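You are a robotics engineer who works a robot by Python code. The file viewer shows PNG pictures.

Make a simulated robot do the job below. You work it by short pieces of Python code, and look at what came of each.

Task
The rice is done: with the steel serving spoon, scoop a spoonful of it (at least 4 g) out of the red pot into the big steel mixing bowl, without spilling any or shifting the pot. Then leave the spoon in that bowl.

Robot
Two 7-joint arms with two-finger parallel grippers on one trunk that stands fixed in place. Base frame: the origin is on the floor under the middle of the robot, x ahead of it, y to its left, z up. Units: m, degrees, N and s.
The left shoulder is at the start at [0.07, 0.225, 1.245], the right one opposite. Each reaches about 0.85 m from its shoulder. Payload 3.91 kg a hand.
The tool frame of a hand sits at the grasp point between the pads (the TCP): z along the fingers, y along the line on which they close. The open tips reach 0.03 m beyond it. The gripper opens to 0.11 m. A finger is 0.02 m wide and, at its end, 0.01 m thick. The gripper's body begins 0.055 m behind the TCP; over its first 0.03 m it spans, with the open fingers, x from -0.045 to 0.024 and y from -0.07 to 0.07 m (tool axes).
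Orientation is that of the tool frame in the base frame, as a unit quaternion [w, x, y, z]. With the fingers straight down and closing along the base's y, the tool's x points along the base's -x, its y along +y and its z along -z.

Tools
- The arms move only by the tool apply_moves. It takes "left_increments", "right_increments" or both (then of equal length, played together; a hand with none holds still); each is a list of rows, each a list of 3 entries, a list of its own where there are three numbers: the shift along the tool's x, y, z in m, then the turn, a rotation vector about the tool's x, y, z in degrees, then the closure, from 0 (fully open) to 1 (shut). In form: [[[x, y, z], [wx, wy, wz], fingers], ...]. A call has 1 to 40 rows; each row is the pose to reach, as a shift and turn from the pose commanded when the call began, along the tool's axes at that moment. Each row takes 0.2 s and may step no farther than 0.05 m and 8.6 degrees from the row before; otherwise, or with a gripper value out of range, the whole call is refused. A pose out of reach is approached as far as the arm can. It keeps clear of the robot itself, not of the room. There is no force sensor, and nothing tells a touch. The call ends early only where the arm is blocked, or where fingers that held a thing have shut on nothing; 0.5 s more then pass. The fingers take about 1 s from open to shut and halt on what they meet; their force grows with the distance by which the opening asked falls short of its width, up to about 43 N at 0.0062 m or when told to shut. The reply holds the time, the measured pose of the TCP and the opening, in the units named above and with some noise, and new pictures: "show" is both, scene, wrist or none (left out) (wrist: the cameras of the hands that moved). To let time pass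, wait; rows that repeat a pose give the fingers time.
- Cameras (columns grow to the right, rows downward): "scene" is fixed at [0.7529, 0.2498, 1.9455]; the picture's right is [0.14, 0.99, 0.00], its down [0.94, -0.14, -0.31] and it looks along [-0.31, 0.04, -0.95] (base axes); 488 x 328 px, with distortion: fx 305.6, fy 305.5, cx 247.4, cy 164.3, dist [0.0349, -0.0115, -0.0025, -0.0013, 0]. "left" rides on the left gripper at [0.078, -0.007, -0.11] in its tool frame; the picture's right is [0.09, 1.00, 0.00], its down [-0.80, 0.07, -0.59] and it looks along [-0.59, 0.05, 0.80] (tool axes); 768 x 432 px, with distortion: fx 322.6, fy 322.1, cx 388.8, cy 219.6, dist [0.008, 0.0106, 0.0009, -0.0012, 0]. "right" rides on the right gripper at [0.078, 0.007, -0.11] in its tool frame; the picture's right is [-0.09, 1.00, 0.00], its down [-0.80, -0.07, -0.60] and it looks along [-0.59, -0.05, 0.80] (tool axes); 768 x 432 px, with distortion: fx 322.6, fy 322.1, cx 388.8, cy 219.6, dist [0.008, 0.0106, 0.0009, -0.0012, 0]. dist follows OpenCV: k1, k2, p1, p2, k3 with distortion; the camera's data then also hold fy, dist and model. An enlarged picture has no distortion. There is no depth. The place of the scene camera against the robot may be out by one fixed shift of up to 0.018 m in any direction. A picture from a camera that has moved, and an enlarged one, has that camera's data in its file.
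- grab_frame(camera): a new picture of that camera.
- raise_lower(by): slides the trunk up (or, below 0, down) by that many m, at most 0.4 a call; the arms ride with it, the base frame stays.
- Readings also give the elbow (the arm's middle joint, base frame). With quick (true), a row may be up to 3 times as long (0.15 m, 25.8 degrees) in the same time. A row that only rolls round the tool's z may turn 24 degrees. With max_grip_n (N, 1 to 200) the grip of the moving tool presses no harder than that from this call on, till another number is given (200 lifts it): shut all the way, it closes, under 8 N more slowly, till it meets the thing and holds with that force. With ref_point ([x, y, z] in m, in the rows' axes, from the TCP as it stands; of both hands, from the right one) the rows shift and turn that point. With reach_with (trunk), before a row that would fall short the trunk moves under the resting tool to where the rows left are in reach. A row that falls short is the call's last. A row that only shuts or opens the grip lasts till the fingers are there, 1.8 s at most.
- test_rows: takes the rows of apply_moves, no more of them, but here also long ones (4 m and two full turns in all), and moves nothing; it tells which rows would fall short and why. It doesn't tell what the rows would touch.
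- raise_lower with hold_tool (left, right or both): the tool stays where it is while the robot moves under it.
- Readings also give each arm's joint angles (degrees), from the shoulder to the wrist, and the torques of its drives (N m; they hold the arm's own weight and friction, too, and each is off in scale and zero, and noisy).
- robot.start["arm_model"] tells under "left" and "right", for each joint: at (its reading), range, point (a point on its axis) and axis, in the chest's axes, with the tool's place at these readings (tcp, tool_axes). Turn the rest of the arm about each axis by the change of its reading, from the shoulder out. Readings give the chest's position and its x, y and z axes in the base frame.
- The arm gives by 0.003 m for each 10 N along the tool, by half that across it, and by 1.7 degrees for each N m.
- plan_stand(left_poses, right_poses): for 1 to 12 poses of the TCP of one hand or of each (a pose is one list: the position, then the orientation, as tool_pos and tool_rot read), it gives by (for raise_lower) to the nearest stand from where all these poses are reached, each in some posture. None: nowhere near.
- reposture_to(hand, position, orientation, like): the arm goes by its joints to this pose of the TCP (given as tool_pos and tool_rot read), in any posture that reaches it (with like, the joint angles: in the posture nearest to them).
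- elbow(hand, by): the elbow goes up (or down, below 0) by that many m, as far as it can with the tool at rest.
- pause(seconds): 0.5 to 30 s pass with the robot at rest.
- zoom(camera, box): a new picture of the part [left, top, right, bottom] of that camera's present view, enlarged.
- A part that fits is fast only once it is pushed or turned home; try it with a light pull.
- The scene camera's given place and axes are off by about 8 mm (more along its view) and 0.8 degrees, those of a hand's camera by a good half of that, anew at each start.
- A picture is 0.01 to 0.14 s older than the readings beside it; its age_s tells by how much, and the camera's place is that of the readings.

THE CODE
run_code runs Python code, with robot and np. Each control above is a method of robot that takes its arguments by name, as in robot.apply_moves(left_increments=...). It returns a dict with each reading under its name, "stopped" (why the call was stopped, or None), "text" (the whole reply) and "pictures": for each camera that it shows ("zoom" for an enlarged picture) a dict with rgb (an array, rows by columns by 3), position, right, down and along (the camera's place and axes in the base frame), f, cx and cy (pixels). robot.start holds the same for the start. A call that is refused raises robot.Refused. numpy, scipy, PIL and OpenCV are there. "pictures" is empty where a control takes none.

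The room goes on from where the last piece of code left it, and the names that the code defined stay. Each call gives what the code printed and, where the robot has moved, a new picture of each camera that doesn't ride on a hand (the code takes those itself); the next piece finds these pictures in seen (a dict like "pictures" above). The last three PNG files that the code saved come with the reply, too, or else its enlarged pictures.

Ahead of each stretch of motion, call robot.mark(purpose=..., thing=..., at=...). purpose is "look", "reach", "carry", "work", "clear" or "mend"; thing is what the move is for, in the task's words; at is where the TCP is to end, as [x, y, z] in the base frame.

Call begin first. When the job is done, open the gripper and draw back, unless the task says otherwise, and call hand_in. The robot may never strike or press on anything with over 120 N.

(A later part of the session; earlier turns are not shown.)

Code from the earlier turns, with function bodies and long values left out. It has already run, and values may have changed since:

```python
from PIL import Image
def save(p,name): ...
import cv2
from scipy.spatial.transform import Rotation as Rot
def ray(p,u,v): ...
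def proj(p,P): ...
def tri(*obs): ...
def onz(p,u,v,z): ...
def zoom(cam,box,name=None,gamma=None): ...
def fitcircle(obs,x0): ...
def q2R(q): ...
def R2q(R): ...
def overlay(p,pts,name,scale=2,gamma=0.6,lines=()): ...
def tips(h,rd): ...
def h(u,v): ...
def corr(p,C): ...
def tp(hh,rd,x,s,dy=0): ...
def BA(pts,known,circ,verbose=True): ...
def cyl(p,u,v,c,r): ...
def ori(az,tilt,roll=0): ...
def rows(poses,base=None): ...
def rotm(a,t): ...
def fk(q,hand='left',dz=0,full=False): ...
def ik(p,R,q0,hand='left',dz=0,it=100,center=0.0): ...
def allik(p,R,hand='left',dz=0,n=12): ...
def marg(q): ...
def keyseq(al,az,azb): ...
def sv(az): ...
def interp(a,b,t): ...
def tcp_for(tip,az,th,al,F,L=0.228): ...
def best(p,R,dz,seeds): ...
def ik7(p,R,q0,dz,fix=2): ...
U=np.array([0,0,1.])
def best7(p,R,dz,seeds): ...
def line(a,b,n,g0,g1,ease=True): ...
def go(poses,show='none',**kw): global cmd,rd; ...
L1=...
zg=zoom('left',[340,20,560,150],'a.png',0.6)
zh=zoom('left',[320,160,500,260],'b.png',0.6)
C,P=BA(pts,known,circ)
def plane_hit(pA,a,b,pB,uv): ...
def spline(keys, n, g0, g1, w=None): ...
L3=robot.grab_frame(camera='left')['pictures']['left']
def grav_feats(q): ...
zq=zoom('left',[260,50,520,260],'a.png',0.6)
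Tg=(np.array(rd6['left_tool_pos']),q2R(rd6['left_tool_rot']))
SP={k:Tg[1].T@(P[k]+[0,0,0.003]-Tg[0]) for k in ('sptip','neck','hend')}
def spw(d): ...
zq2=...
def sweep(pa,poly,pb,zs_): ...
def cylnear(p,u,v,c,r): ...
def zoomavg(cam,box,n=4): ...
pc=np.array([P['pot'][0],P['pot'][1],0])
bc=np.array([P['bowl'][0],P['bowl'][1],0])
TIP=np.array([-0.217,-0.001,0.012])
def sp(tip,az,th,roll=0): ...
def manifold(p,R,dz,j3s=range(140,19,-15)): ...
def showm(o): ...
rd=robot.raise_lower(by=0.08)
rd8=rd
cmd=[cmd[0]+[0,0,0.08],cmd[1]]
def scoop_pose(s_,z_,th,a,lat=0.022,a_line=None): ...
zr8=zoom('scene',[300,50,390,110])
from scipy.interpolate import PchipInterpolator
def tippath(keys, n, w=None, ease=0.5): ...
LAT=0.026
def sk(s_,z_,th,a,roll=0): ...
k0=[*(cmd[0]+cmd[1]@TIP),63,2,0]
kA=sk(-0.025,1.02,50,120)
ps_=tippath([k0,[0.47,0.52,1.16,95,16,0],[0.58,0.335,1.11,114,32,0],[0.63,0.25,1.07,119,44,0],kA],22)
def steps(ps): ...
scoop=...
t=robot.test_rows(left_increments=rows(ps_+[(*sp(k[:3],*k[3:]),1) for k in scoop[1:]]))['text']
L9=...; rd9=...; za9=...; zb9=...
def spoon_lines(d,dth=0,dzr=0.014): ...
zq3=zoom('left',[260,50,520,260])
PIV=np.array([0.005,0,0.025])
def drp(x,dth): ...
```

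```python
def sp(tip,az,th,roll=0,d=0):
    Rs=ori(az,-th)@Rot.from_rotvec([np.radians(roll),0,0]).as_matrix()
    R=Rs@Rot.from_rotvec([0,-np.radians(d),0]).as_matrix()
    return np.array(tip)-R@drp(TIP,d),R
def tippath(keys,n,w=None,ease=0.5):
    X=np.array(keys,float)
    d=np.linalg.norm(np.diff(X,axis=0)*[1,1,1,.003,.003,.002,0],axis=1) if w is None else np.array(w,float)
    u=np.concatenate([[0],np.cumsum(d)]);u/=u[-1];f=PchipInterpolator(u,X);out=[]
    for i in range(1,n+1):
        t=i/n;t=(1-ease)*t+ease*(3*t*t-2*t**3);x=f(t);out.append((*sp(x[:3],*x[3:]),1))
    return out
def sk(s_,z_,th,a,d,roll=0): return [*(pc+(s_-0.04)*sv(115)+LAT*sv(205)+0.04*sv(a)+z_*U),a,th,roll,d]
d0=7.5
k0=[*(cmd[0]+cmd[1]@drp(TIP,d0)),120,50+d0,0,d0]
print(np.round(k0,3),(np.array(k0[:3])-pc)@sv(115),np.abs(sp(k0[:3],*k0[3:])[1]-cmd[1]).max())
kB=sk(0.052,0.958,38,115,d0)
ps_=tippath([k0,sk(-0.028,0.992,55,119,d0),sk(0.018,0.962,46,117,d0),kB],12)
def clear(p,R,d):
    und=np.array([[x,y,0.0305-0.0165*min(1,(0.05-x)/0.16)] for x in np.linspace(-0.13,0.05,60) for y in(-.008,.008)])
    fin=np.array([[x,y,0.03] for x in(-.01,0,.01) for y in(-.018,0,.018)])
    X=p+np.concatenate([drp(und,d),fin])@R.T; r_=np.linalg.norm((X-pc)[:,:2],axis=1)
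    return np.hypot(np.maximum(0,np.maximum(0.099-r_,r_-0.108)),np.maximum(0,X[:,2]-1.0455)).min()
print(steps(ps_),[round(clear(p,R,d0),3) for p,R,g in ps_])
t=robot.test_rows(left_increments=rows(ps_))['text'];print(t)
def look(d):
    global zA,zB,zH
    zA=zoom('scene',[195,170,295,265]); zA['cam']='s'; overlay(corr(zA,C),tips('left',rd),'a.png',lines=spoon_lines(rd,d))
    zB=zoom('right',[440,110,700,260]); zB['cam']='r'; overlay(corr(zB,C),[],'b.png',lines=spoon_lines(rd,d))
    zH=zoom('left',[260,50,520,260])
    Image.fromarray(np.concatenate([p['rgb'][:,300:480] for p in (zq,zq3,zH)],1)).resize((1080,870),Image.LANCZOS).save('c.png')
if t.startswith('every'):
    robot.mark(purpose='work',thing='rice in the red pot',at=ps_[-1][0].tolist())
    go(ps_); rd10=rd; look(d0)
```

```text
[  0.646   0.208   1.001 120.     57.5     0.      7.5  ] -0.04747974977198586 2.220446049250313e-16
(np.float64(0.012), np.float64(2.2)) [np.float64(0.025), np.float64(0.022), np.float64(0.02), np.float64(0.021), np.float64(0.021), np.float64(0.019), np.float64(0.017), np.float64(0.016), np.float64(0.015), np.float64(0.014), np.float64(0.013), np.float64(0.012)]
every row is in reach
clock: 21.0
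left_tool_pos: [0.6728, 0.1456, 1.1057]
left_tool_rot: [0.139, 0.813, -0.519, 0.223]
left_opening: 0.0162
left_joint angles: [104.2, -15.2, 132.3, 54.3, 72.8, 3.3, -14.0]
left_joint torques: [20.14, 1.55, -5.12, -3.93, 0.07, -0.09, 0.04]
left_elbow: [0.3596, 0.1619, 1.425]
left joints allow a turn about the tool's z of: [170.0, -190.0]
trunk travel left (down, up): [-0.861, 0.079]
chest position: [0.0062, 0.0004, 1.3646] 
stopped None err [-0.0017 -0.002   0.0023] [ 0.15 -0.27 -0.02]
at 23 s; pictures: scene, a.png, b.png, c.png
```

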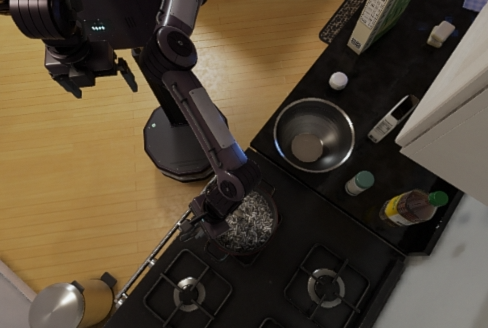

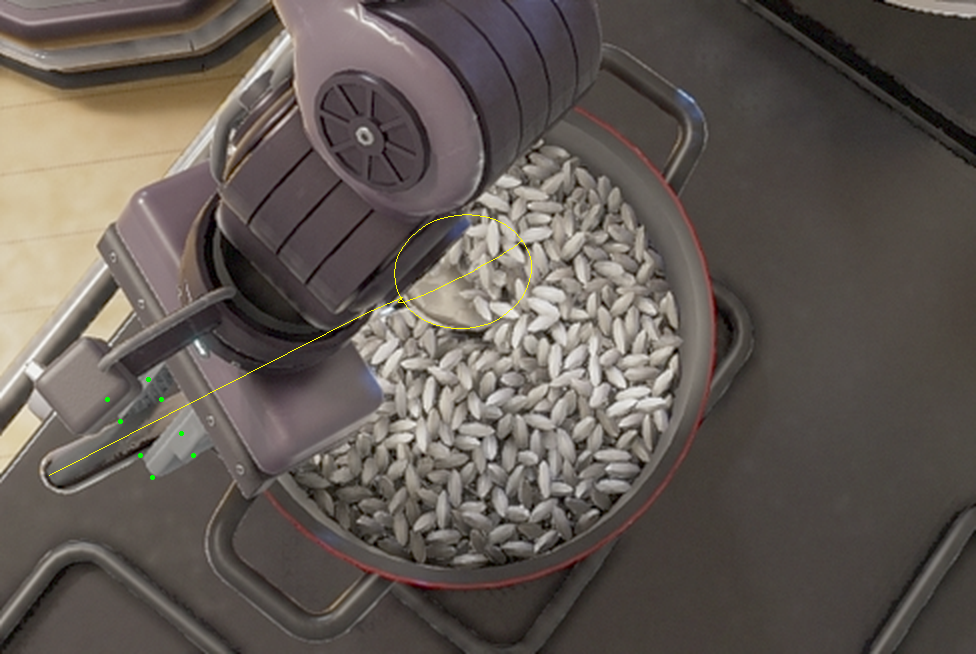

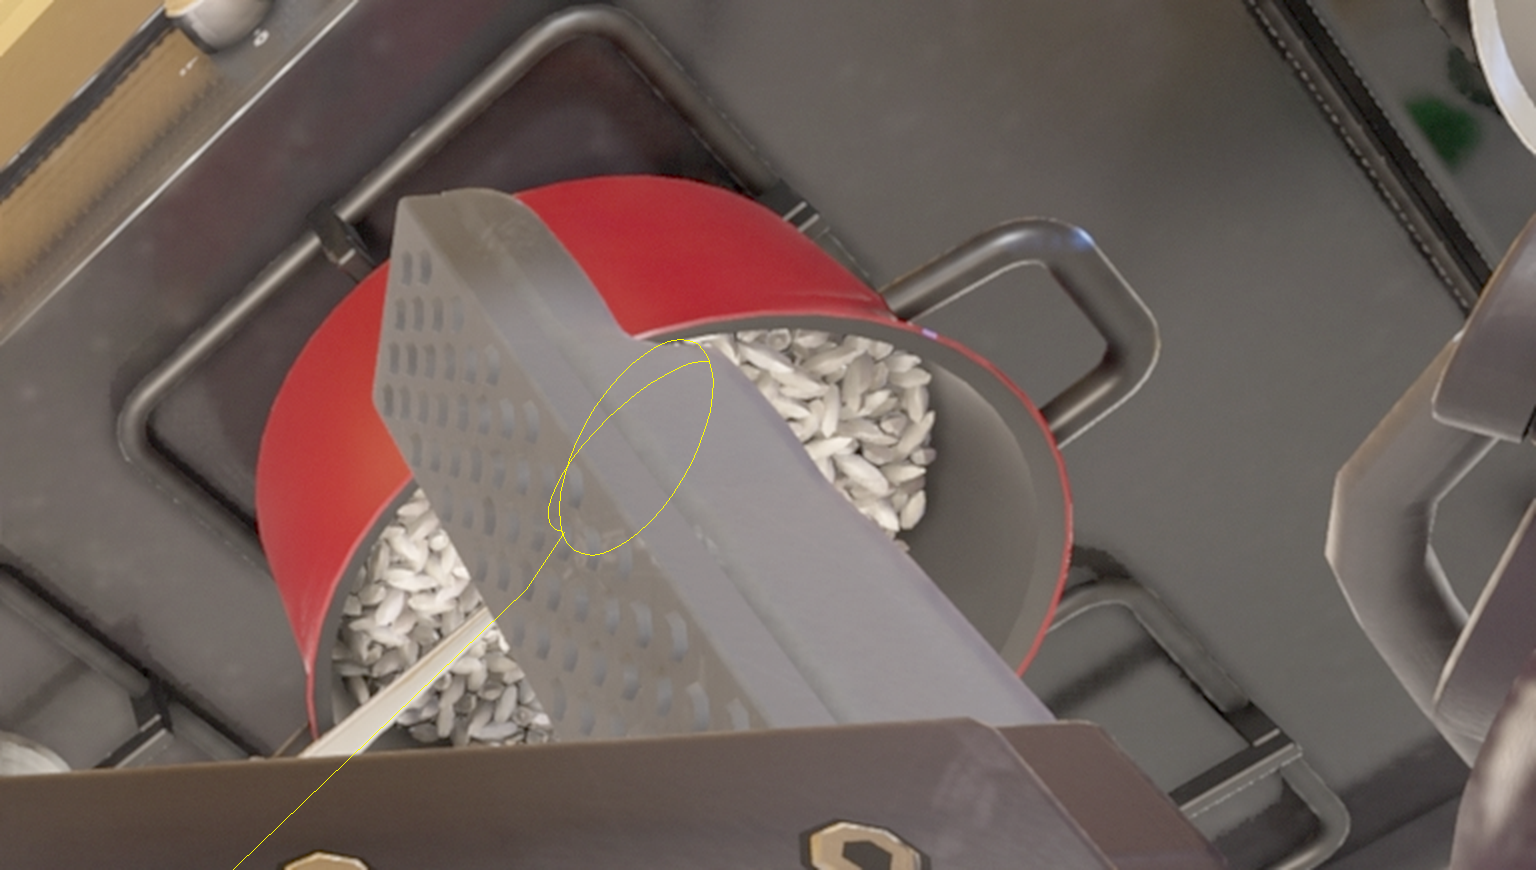

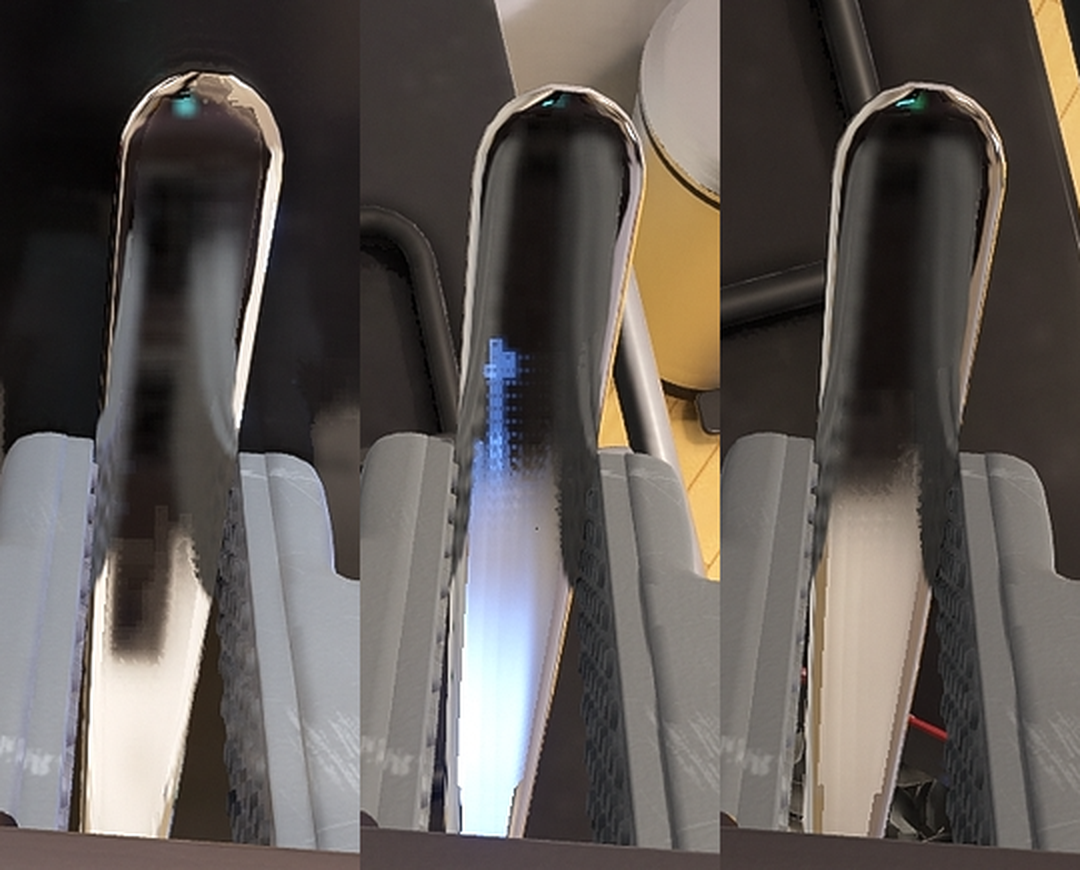

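```python
d1=6.5
k0=[*(cmd[0]+cmd[1]@drp(TIP,d1)),115,38-d0+d1,0,d1]
c0=pc+0.03*sv(115)+LAT*sv(205)
def ck(f_,z_,th,a,d,roll=0): return [*(c0+(bc-c0)*f_+0.04*sv(a)+z_*U),a,th,roll,d]
def liftkeys(a2,thx): return [k0,sk(0.066,0.956,35,114,6.5),sk(0.069,0.972,30,113,7),sk(0.07,0.989,25,111,8),sk(0.07,1.006,20,108,8.5),sk(0.07,1.037,thx+2,a2+1,9),sk(0.07,1.075,thx,a2,9.5)]
for a2,thx in ((107,16),(104,14),(102,12),(99,10)):
    lift=tippath(liftkeys(a2,thx),15)
    carry=tippath([liftkeys(a2,thx)[-1],ck(0.12,1.08,thx,a2+8,10.5),ck(0.3,1.08,thx-2,120,11.5),ck(0.6,1.075,thx-3,132,12.5),ck(1,1.07,thx-3,145,14)],15)
    print(a2,thx,min(clear(p,R,7.5) for p,R,g in lift).round(3),robot.test_rows(left_increments=rows(lift+carry))['text'])
    print([ik7(p,R,[100,0,143,60,60,10,-50.],0.122)[0][[1,3,4]].round().tolist() for p,R,g in (lift+carry)[8:24:2]])
```

```text
107 16 0.006 every row is in reach
[[-15.0, 42.0, 66.0], [-15.0, 40.0, 68.0], [-15.0, 38.0, 70.0], [-15.0, 37.0, 72.0], [-14.0, 40.0, 70.0], [-14.0, 51.0, 66.0], [-14.0, 60.0, 60.0], [-10.0, 66.0, 56.0]]
104 14 0.006 left hand would fall short: row 10, 11, 12, 13, 14, 15, 16, 17, 18, 19, 20, 21, 22, 23, 24, 25, 26, 27, 28, 29, 30 (row 10: the arm would meet the other arm; short by 0.005 m and 1.0 degrees; another posture of the arm reaches the last pose; with reach_with the robot looks for a place from which the rows are in reach)
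[[-16.0, 43.0, 65.0], [-17.0, 42.0, 67.0], [-17.0, 42.0, 68.0], [-17.0, 40.0, 70.0], [-16.0, 44.0, 69.0], [-15.0, 50.0, 65.0], [-14.0, 57.0, 60.0], [-11.0, 64.0, 55.0]]
102 12 0.006 left hand would fall short: row 10, 11, 12, 13, 14, 15, 16, 17, 18, 19, 20, 21, 22, 23, 24, 25, 26, 27, 28, 29, 30 (row 10: the arm would meet the robot's body; short by 0.006 m and 2.0 degrees; another posture of the arm reaches the last pose; with reach_with the robot looks for a place from which the rows are in reach)
[[-17.0, 43.0, 65.0], [-19.0, 44.0, 65.0], [-19.0, 43.0, 67.0], [-19.0, 42.0, 69.0], [-18.0, 45.0, 67.0], [-16.0, 50.0, 64.0], [-14.0, 55.0, 60.0], [-11.0, 61.0, 55.0]]
99 10 0.006 left hand would fall short: row 9, 10, 11, 12, 13, 14, 15, 16, 17, 18, 19, 20, 21, 22, 23, 24, 25, 26, 27, 28, 29, 30 (row 9: the arm would meet the robot's body; short by 0.005 m and 2.0 degrees; another posture of the arm reaches the last pose; with reach_with the robot looks for a place from which the rows are in reach)
[[-18.0, 44.0, 64.0], [-21.0, 47.0, 63.0], [-22.0, 47.0, 64.0], [-22.0, 47.0, 66.0], [-21.0, 49.0, 65.0], [-18.0, 50.0, 63.0], [-14.0, 52.0, 60.0], [-11.0, 59.0, 55.0]]
at 27 s; pictures: scene
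```

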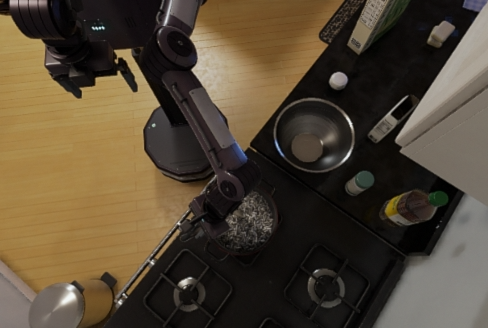

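```python
a2,thx=108,16
LK=[k0,sk(0.066,0.957,35,114,6.5),sk(0.069,0.974,30,113,7),sk(0.07,0.991,25,111,7.5),sk(0.07,1.008,20,109.5,8),sk(0.07,1.04,17,108.5,8.5),sk(0.073,1.075,thx,a2,9)]
lift=tippath(LK,14)
def carrypath(d,start,n=16,zc=1.085):
    t0=start[0]+start[1]@drp(TIP,d); th0=thx-9+d
    return tippath([[*t0,a2,th0,0,d],ck(0.10,max(t0[2],zc-0.005),th0-4,a2+4,d+1),ck(0.3,zc,max(8,th0-11),118,d+2),ck(0.6,zc,max(6,th0-15),131,d+3),ck(1,zc-0.01,max(6,th0-15),145,d+4.5)],n,ease=0.8)
tests=[(d,rows(lift+carrypath(d,lift[-1]))) for d in (9,13,17,22)]
print(min(clear(p,R,7.5) for p,R,g in lift).round(3))
for d,r_ in tests: print(d,robot.test_rows(left_increments=r_)['text'])
look(d1)
```

```text
0.007
9 every row is in reach
13 every row is in reach
17 every row is in reach
22 every row is in reach
at 32 s; pictures: scene, a.png, b.png, c.png
```

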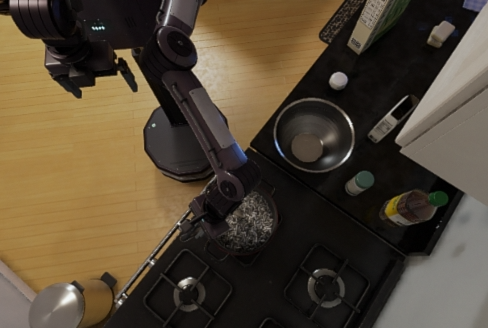

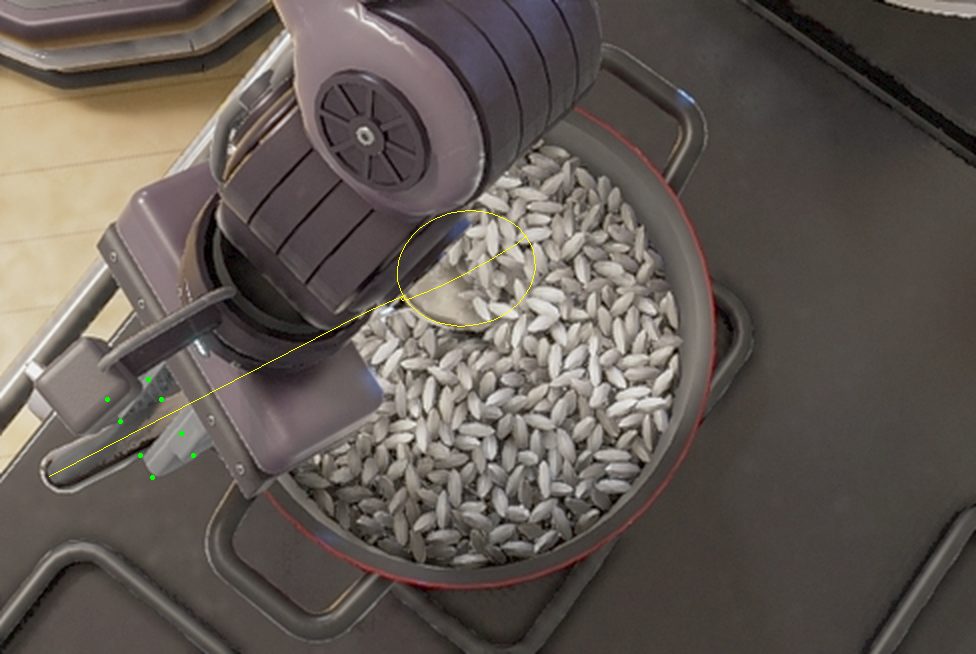

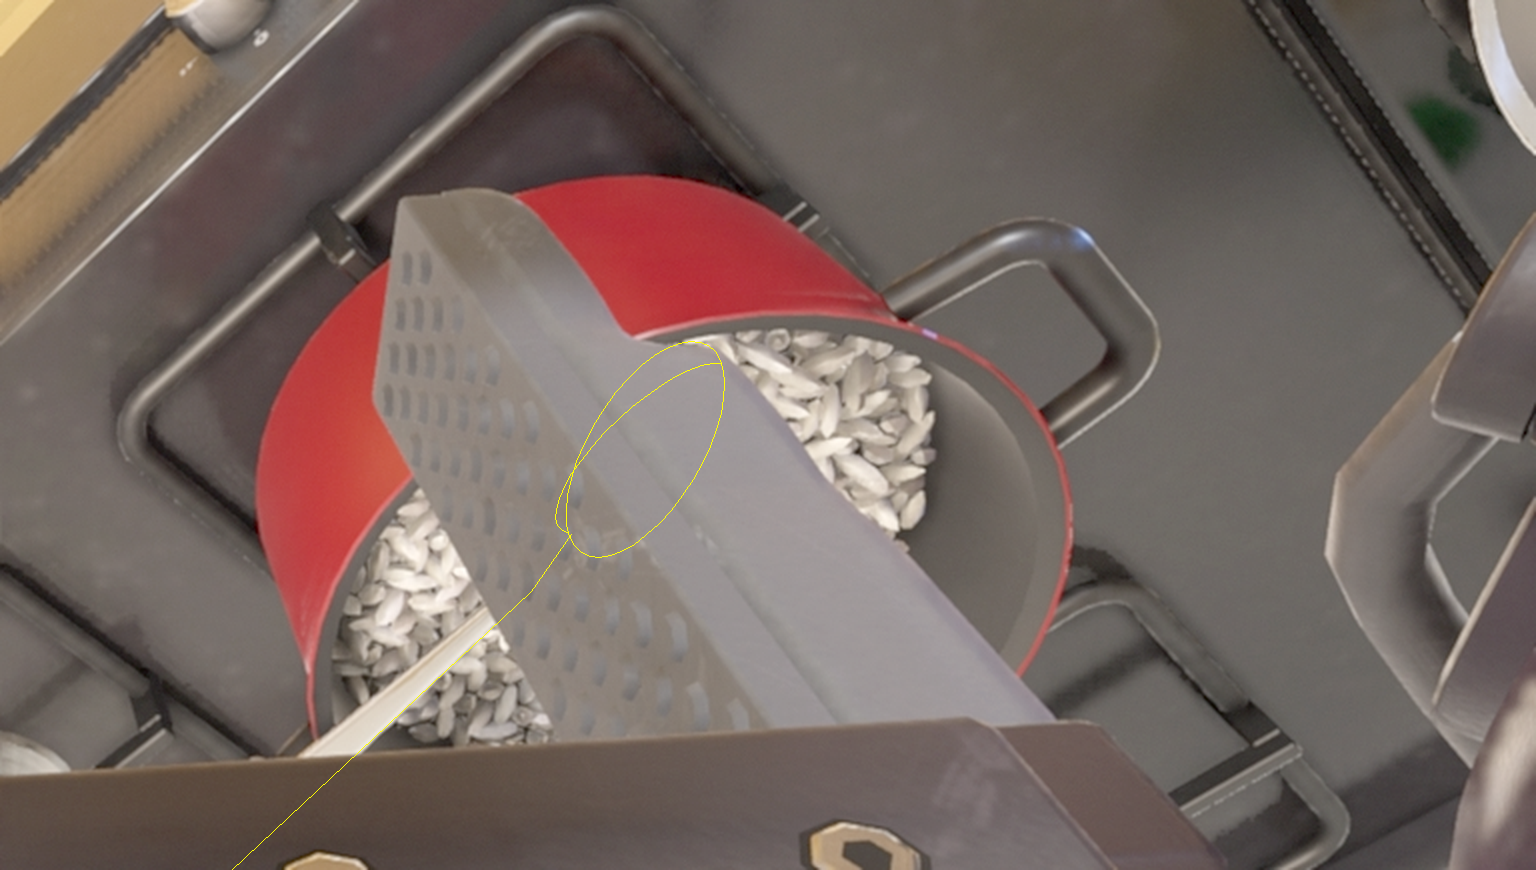

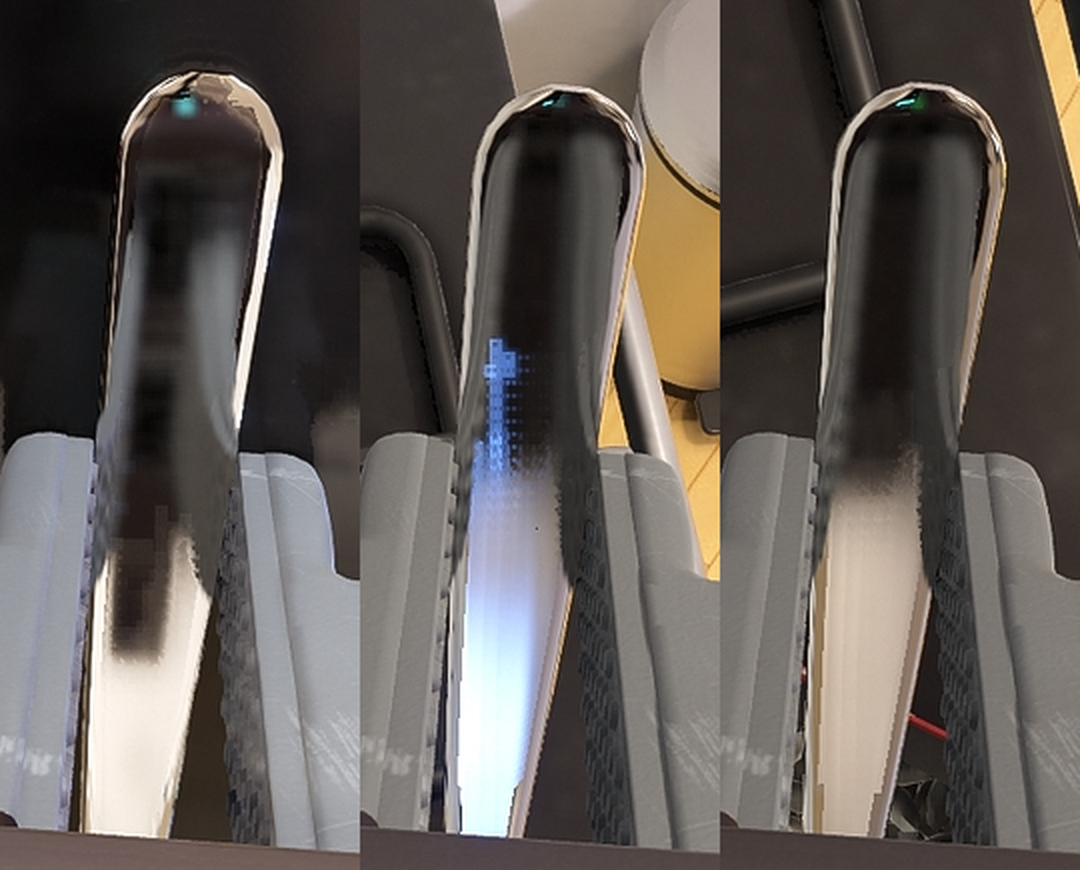

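```python
robot.mark(purpose='work',thing='rice in the red pot',at=lift[-1][0].tolist())
go(lift,show='wrist'); rd11=rd
zA=zoom('scene',[205,175,285,235]); zA['cam']='s'
zB=zoom('right',[480,140,660,250]); zB['cam']='r'
overlay(corr(zA,C),[],'a.png',lines=spoon_lines(rd,9)[:1])
overlay(corr(zB,C),[],'b.png',lines=spoon_lines(rd,9),scale=1)
Image.fromarray(np.concatenate([p['rgb'][55:135,365:435] for p in (L3,L9,rd['pictures']['left'])],1)).resize((1050,400),Image.BICUBIC).save('c.png',compress_level=1)
```

```text
clock: 36.7
left_tool_pos: [0.6645, 0.1195, 1.152]
left_tool_rot: [0.035, 0.808, -0.586, 0.051]
left_opening: 0.0162
left_joint angles: [107.5, -17.2, 137.5, 39.8, 74.7, 35.4, -3.4]
left_joint torques: [21.62, 0.95, -3.31, -5.77, 0.16, -0.13, 0.06]
left_elbow: [0.3509, 0.1482, 1.4413]
left joints allow a turn about the tool's z of: [180.0, -180.0]
trunk travel left (down, up): [-0.861, 0.079]
chest position: [0.0066, 0.0005, 1.3659] 
stopped None err [-0.0001 -0.0007  0.0041] [-0.03 -0.2   0.11]
at 38 s; pictures: scene, a.png, b.png, c.png
```

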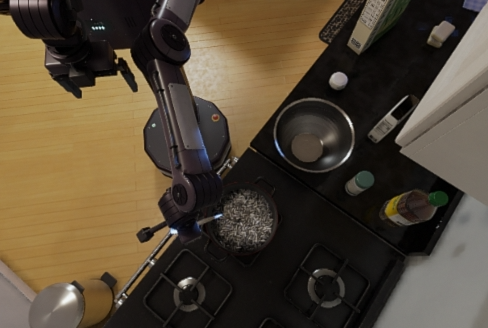

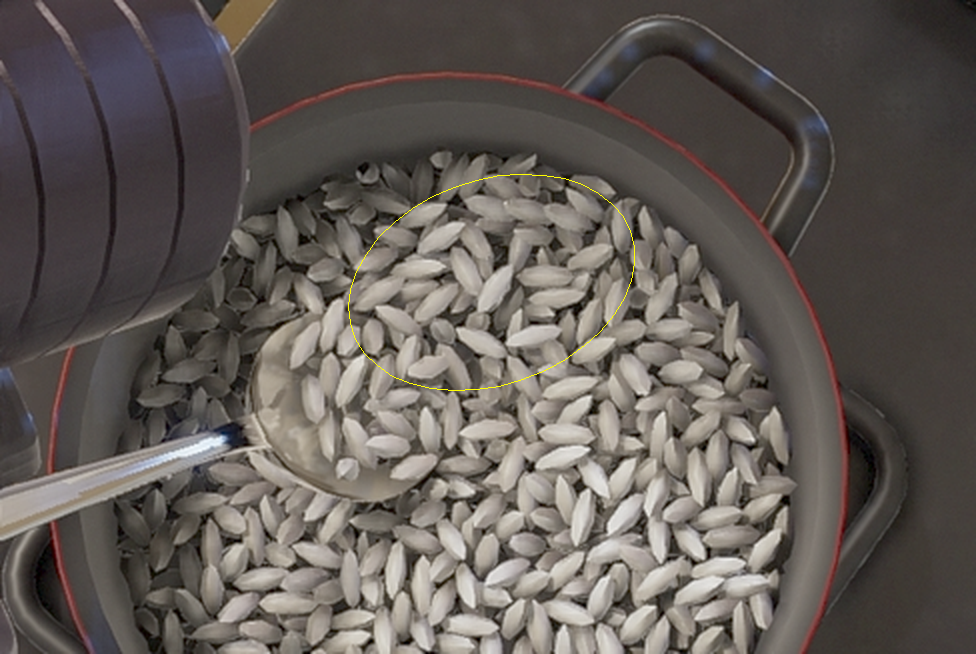

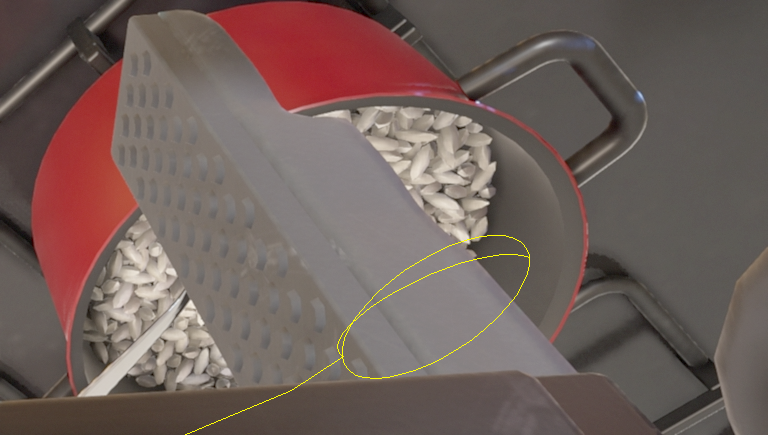

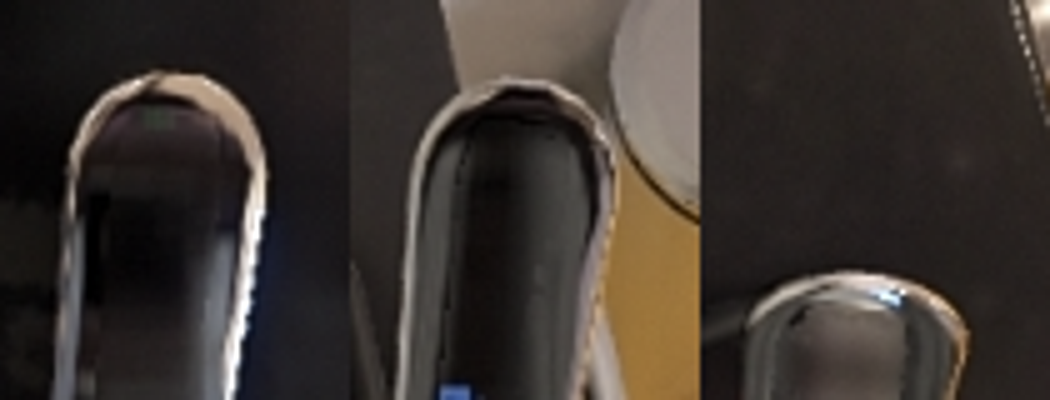

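```python
Pp=np.array(rd['left_tool_pos']);Rr=q2R(rd['left_tool_rot'])
for d in (30,35,40,45,50):
    print(d,(proj(corr(zA,C),Pp+Rr@drp([-0.135,0,0.013],d))[0]*2).round(),proj(corr(L3,C),Tg[0]+Tg[1]@drp(SP['hend'],d)).round(1),(Pp+Rr@drp(TIP,d)).round(3))
print(proj(corr(L3,C),Tg[0]+Tg[1]@drp(SP['hend'],0)).round(1))
# rectified top view of the handle from the approach picture
e=P['hend']; xs=np.arange(-0.01,0.28,0.00025); ys=np.arange(-0.035,0.035,0.00025)
XX,YY=np.meshgrid(xs,ys); ZZ=np.interp(XX,[0,0.155,0.185,0.27],[0.914,0.932,0.929,0.931])
W=e[None,:]*[1,1,0]+XX.reshape(-1,1)*sv(45)+YY.reshape(-1,1)*sv(135)+ZZ.reshape(-1,1)*U
ims=[]
for p in (L1,zg,zh):
    uv=proj(corr(p,C),W).reshape(*XX.shape,2).astype(np.float32)
    ims.append(cv2.remap(p['rgb'],uv[...,0],uv[...,1],cv2.INTER_CUBIC))
im=np.concatenate(ims,0); im[:,40::200]=[0,255,0]; Image.fromarray(im).save('a.png')
zH=zoom('left',[260,50,520,260],'b.png',0.7); zH['cam']='l'
overlay(corr(zB,C),[],'c.png',lines=spoon_lines(rd,40))
```

```text
30 [299. 396.] [[397.   99.1]] [0.611 0.288 1.004]
35 [278. 413.] [[396.6 107.4]] [0.615 0.277 0.989]
40 [255. 431.] [[396.2 116.6]] [0.619 0.265 0.974]
45 [229. 450.] [[395.7 126.5]] [0.623 0.252 0.961]
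50 [200. 469.] [[395.  137.1]] [0.628 0.237 0.949]
[[397.   71.1]]
at 40 s; pictures: a.png, b.png, c.png
```

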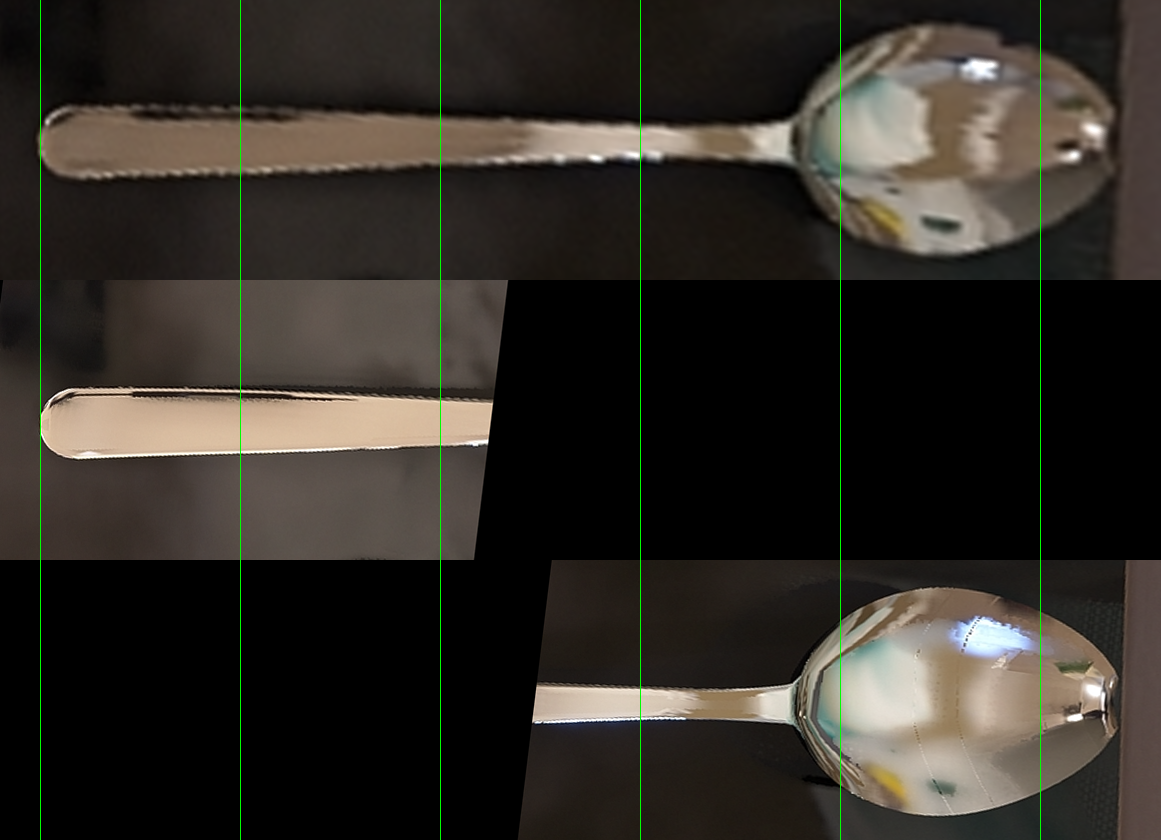

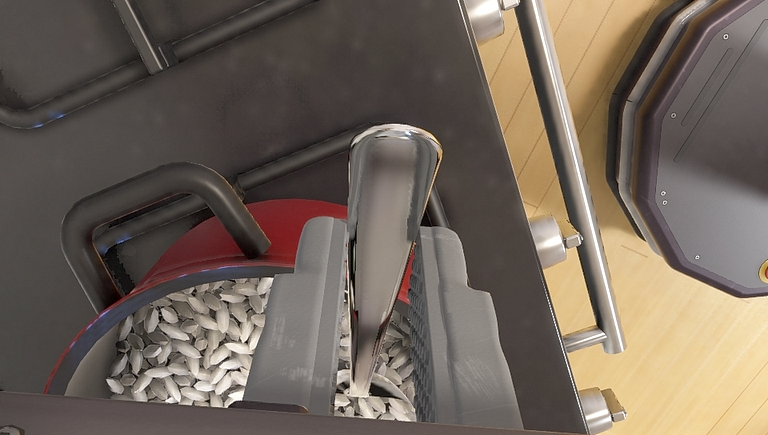

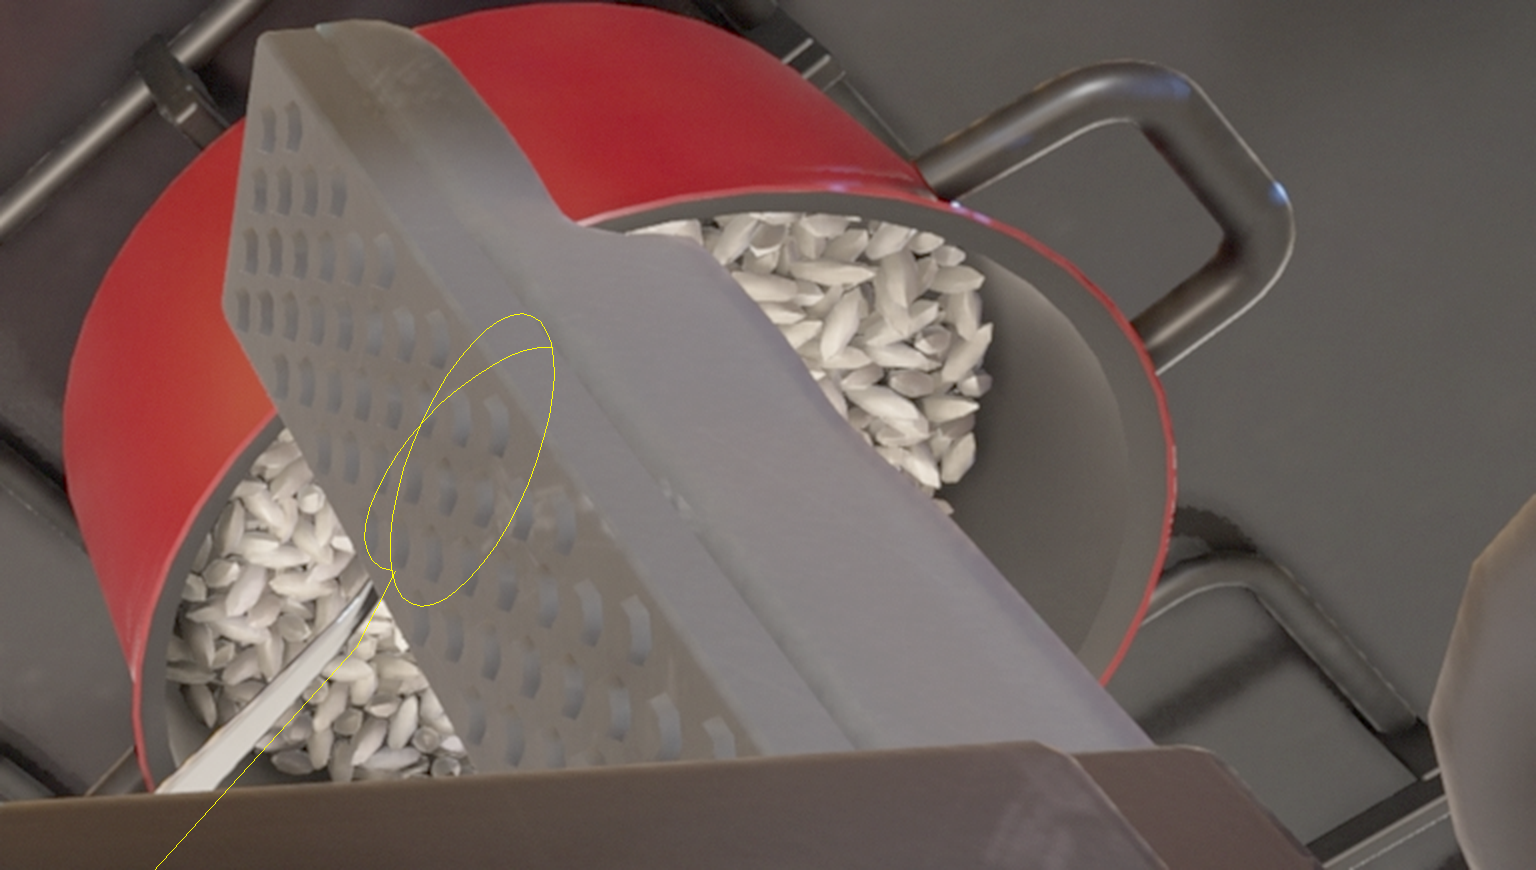

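```python
dl=-0.010*sv(108)-0.046*U
for d in (24,29,34,39): print(d,clear(Pp+dl,Rr,d).round(4),(Pp+dl+Rr@drp(TIP,d)).round(3))
ps_=line(cmd,(cmd[0]+dl,cmd[1]),7,1,1)
t=robot.test_rows(left_increments=rows(ps_))['text'];print(t)
if t.startswith('every'):
    robot.mark(purpose='mend',thing='steel serving spoon',at=ps_[-1][0].tolist())
    go(ps_); rd12=rd
    zA=zoom('scene',[185,175,285,250]); zA['cam']='s'; overlay(corr(zA,C),tips('left',rd),'a.png',lines=spoon_lines(rd,29))
    zB=zoom('right',[460,140,640,250]); zB['cam']='r'; overlay(corr(zB,C),[],'b.png',lines=spoon_lines(rd,29))
    zH=zoom('left',[260,50,520,260],'c.png',0.7); zH['cam']='l'
```

```text
24 0.0034 [0.61  0.29  0.978]
29 0.0 [0.613 0.281 0.962]
34 0.0 [0.617 0.27  0.946]
39 0.0 [0.621 0.258 0.931]
every row is in reach
clock: 44.4
left_tool_pos: [0.667, 0.1081, 1.1067]
left_tool_rot: [0.034, 0.808, -0.587, 0.049]
left_opening: 0.0162
left_joint angles: [101.9, -17.5, 137.4, 36.8, 70.5, 34.4, -3.8]
left_joint torques: [20.76, 1.44, -3.0, -4.84, 0.08, -0.18, 0.03]
left_elbow: [0.3582, 0.1489, 1.4116]
left joints allow a turn about the tool's z of: [190.0, -180.0]
trunk travel left (down, up): [-0.861, 0.079]
chest position: [0.0064, 0.0001, 1.3659] 
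stopped None err [-0.0007 -0.0026  0.0048] [ 0.2  -0.09  0.01]
at 47 s; pictures: scene, a.png, b.png, c.png
```

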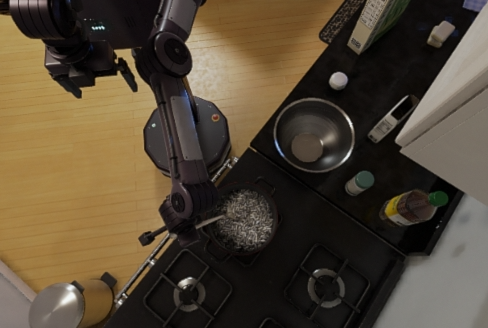

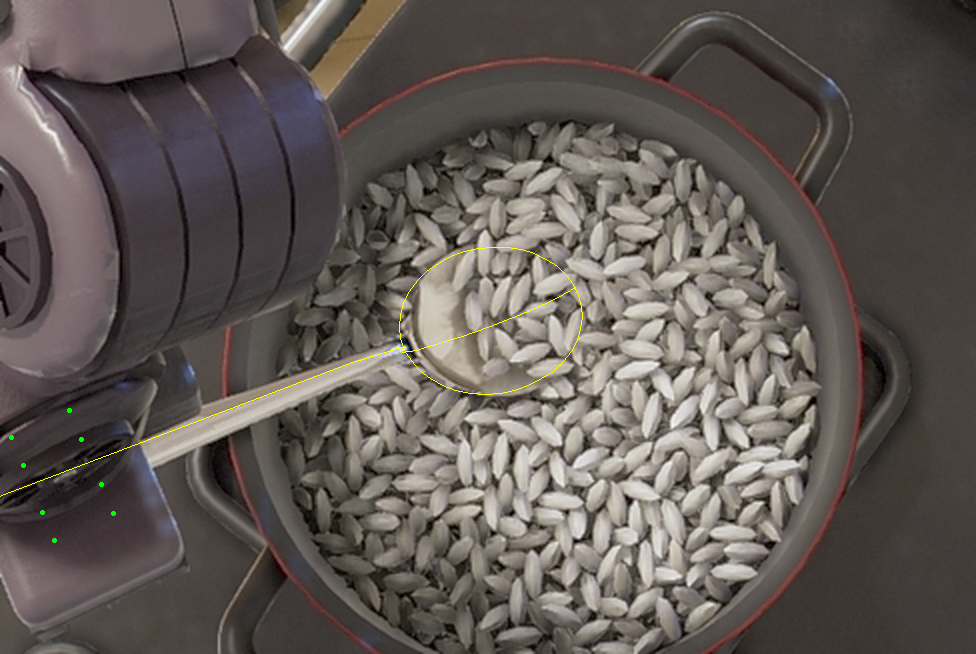

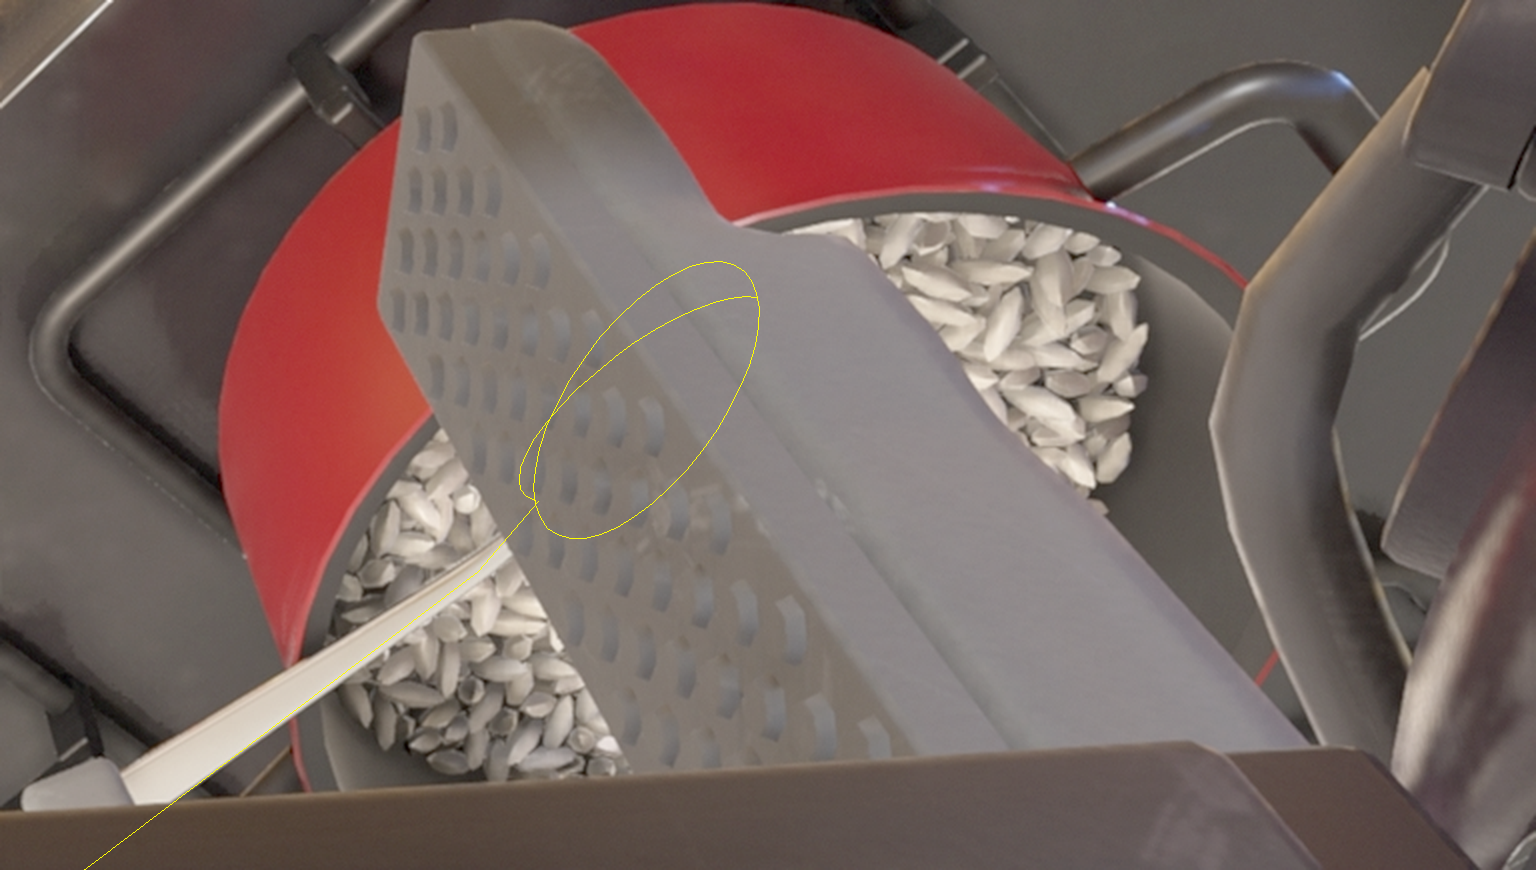

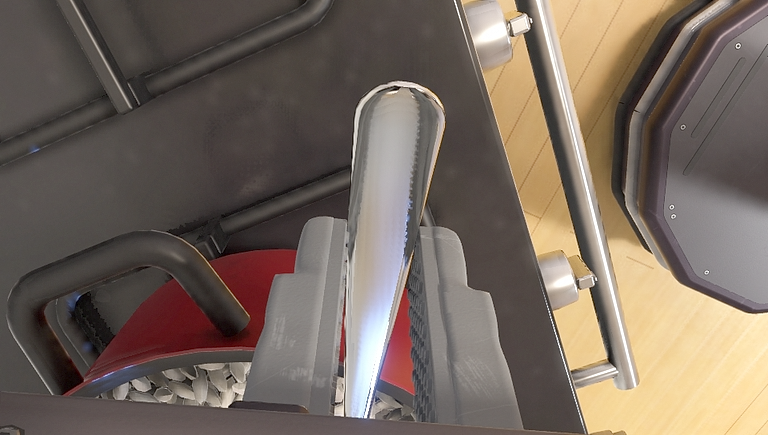

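```python
Ry=lambda a: Rot.from_rotvec([0,np.radians(a),0]).as_matrix()
Pp=np.array(rd['left_tool_pos']);Rr=q2R(rd['left_tool_rot'])
tip0=Pp+Rr@drp(TIP,28); print(tip0,(tip0-pc)@sv(108),(tip0-pc)@sv(198))
GP=np.array([-0.104,0,0.012]); HT=np.array([0,0,0.019]); OFF=np.array([-0.0007,-0.002,0.0035])
def sp(tip,az,th,roll=0,d=18):
    Rs=ori(az,-th)@Rot.from_rotvec([np.radians(roll),0,0]).as_matrix(); R=Rs@Ry(-d)
    return np.array(tip)-Rs@(TIP-GP)-R@HT-OFF,R
AL=18
G2=sp(tip0,108,35,0,AL); print(G2[0],(G2[0]-pc)@sv(108))
s8=sv(108)
way=[tuple(cmd),(cmd[0]+0.045*s8-0.012*U,ori(108,-11)),(G2[0]-0.012*s8+0.027*U,ori(108,-16)),G2]
reg=spline(way,9,0.72,0.76)
def finclear(p,R,o):
    X=p+OFF+np.array([[x,y*s,z] for x in(-.01,.01) for y in(o/2,o/2+.012) for s in(-1,1) for z in(0.03,0.02,0.01,0,-0.02)])@R.T; r_=np.linalg.norm((X-pc)[:,:2],axis=1)
    return np.hypot(np.maximum(0,np.maximum(0.098-r_,r_-0.108)),np.maximum(0,X[:,2]-1.0455)).min().round(3)
print([finclear(p,R,0.03) for p,R,g in reg])
def k2(s_,lat,z_,th,a): return [*(pc+s_*s8+lat*sv(198)+z_*U),a,th,0,AL]
LK=[[*tip0,108,35,0,AL],k2(0.066,0.028,0.960,33,110),k2(0.07,0.028,0.977,29,112),k2(0.07,0.028,0.994,24,113),k2(0.07,0.028,1.012,18,114),k2(0.07,0.028,1.04,10,115),k2(0.066,0.026,1.075,4,117)]
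def kb(s_,z_,th,a,roll=0): return [*(bc+s_*sv(a)+z_*U),a,th,roll,AL]
for ab in (135,150):
    rest=LK[1:]+[[*((pc+bc)/2+0.04*sv(130)+1.08*U),128,4,0,AL],kb(0.04,1.07,5,ab-5),kb(0.04,1.0,23,ab),kb(0.035,0.955,40,ab),kb(0.015,0.94,68,ab),kb(0.035,0.925,43,ab)]
    seq=reg+[(*sp(k[:3],*k[3:]),1) for k in rest]
    seq.append((seq[-1][0]+0.15*U,seq[-1][1],1))
    print(ab,robot.test_rows(left_increments=rows(seq))['text'])
```

```text
[0.61210493 0.28132262 0.96634154] 0.03004725093325045 0.030944127397320137
[0.63874117 0.20026302 1.04582547] -0.055276066545145816
[np.float64(0.039), np.float64(0.03), np.float64(0.02), np.float64(0.015), np.float64(0.01), np.float64(0.006), np.float64(0.0), np.float64(0.0), np.float64(0.002)]
135 every row is in reach
150 every row is in reach
at 50 s; pictures: scene
```

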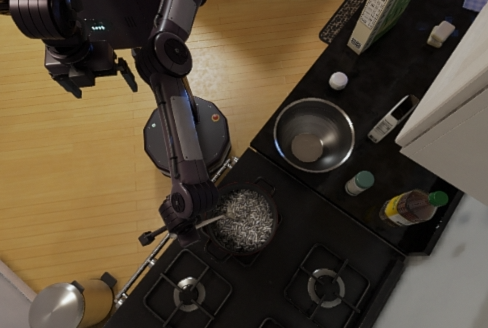

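```python
GP=np.array([-0.108,0,0.012]); AL=20
G2=sp(tip0,108,35,0,AL)
W1=(G2[0]-0.012*s8+0.036*U,ori(108,-14))
reg=[(cmd[0],cmd[1],0.75)]+line(cmd,W1,6,0.75,0.8)
fin=line(W1,G2,4,.8,.82)
print([finclear(p,R,0.11*(1-g)) for p,R,g in reg+fin])
robot.mark(purpose='mend',thing='steel serving spoon',at=G2[0].tolist())
go(reg); rd13=rd
def spoon_world(tip,az,th,roll=0):
    Rs=ori(az,-th)@Rot.from_rotvec([np.radians(roll),0,0]).as_matrix()
    return {'left_tool_pos':np.array(tip)-Rs@TIP,'left_tool_rot':R2q(Rs)}
sw=spoon_world(tip0,108,35); gpw=sw['left_tool_pos']+q2R(sw['left_tool_rot'])@GP
zA=zoom('scene',[185,175,285,250]); zA['cam']='s'
zB=zoom('right',[460,140,640,250]); zB['cam']='r'
zH=zoom('left',[230,60,550,260]); zH['cam']='l'
overlay(corr(zA,C),tips('left',rd),'a.png',lines=spoon_lines(sw))
overlay(corr(zB,C),tips('left',rd)+[gpw],'b.png',lines=spoon_lines(sw))
overlay(corr(zH,C),tips('left',rd)+[gpw],'c.png',lines=spoon_lines(sw))
```

```text
[np.float64(0.047), np.float64(0.038), np.float64(0.026), np.float64(0.017), np.float64(0.013), np.float64(0.011), np.float64(0.011), np.float64(0.004), np.float64(0.003), np.float64(0.006), np.float64(0.008)]
clock: 52.0
left_tool_pos: [0.6656, 0.119, 1.1019]
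left_tool_rot: [0.041, 0.808, -0.585, 0.057]
left_opening: 0.0271
left_joint angles: [97.5, -18.6, 120.7, 32.7, 79.4, 19.5, 3.1]
left_joint torques: [20.57, 1.25, -3.15, -4.22, 0.02, -0.09, 0.11]
left_elbow: [0.356, 0.1494, 1.394]
left hand out of reach, approached as far as the arm can: row 3 (row 3: the arm would meet the other arm; short by 0.014 m and 1.0 degrees)
left joints allow a turn about the tool's z of: [180.0, 0.0]
trunk travel left (down, up): [-0.861, 0.079]
chest position: [0.0057, 0.0007, 1.3647] 
stopped None err [ 0.024  -0.0724  0.0222] [5.66 1.82 0.19]
at 53 s; pictures: scene, a.png, b.png, c.png
```

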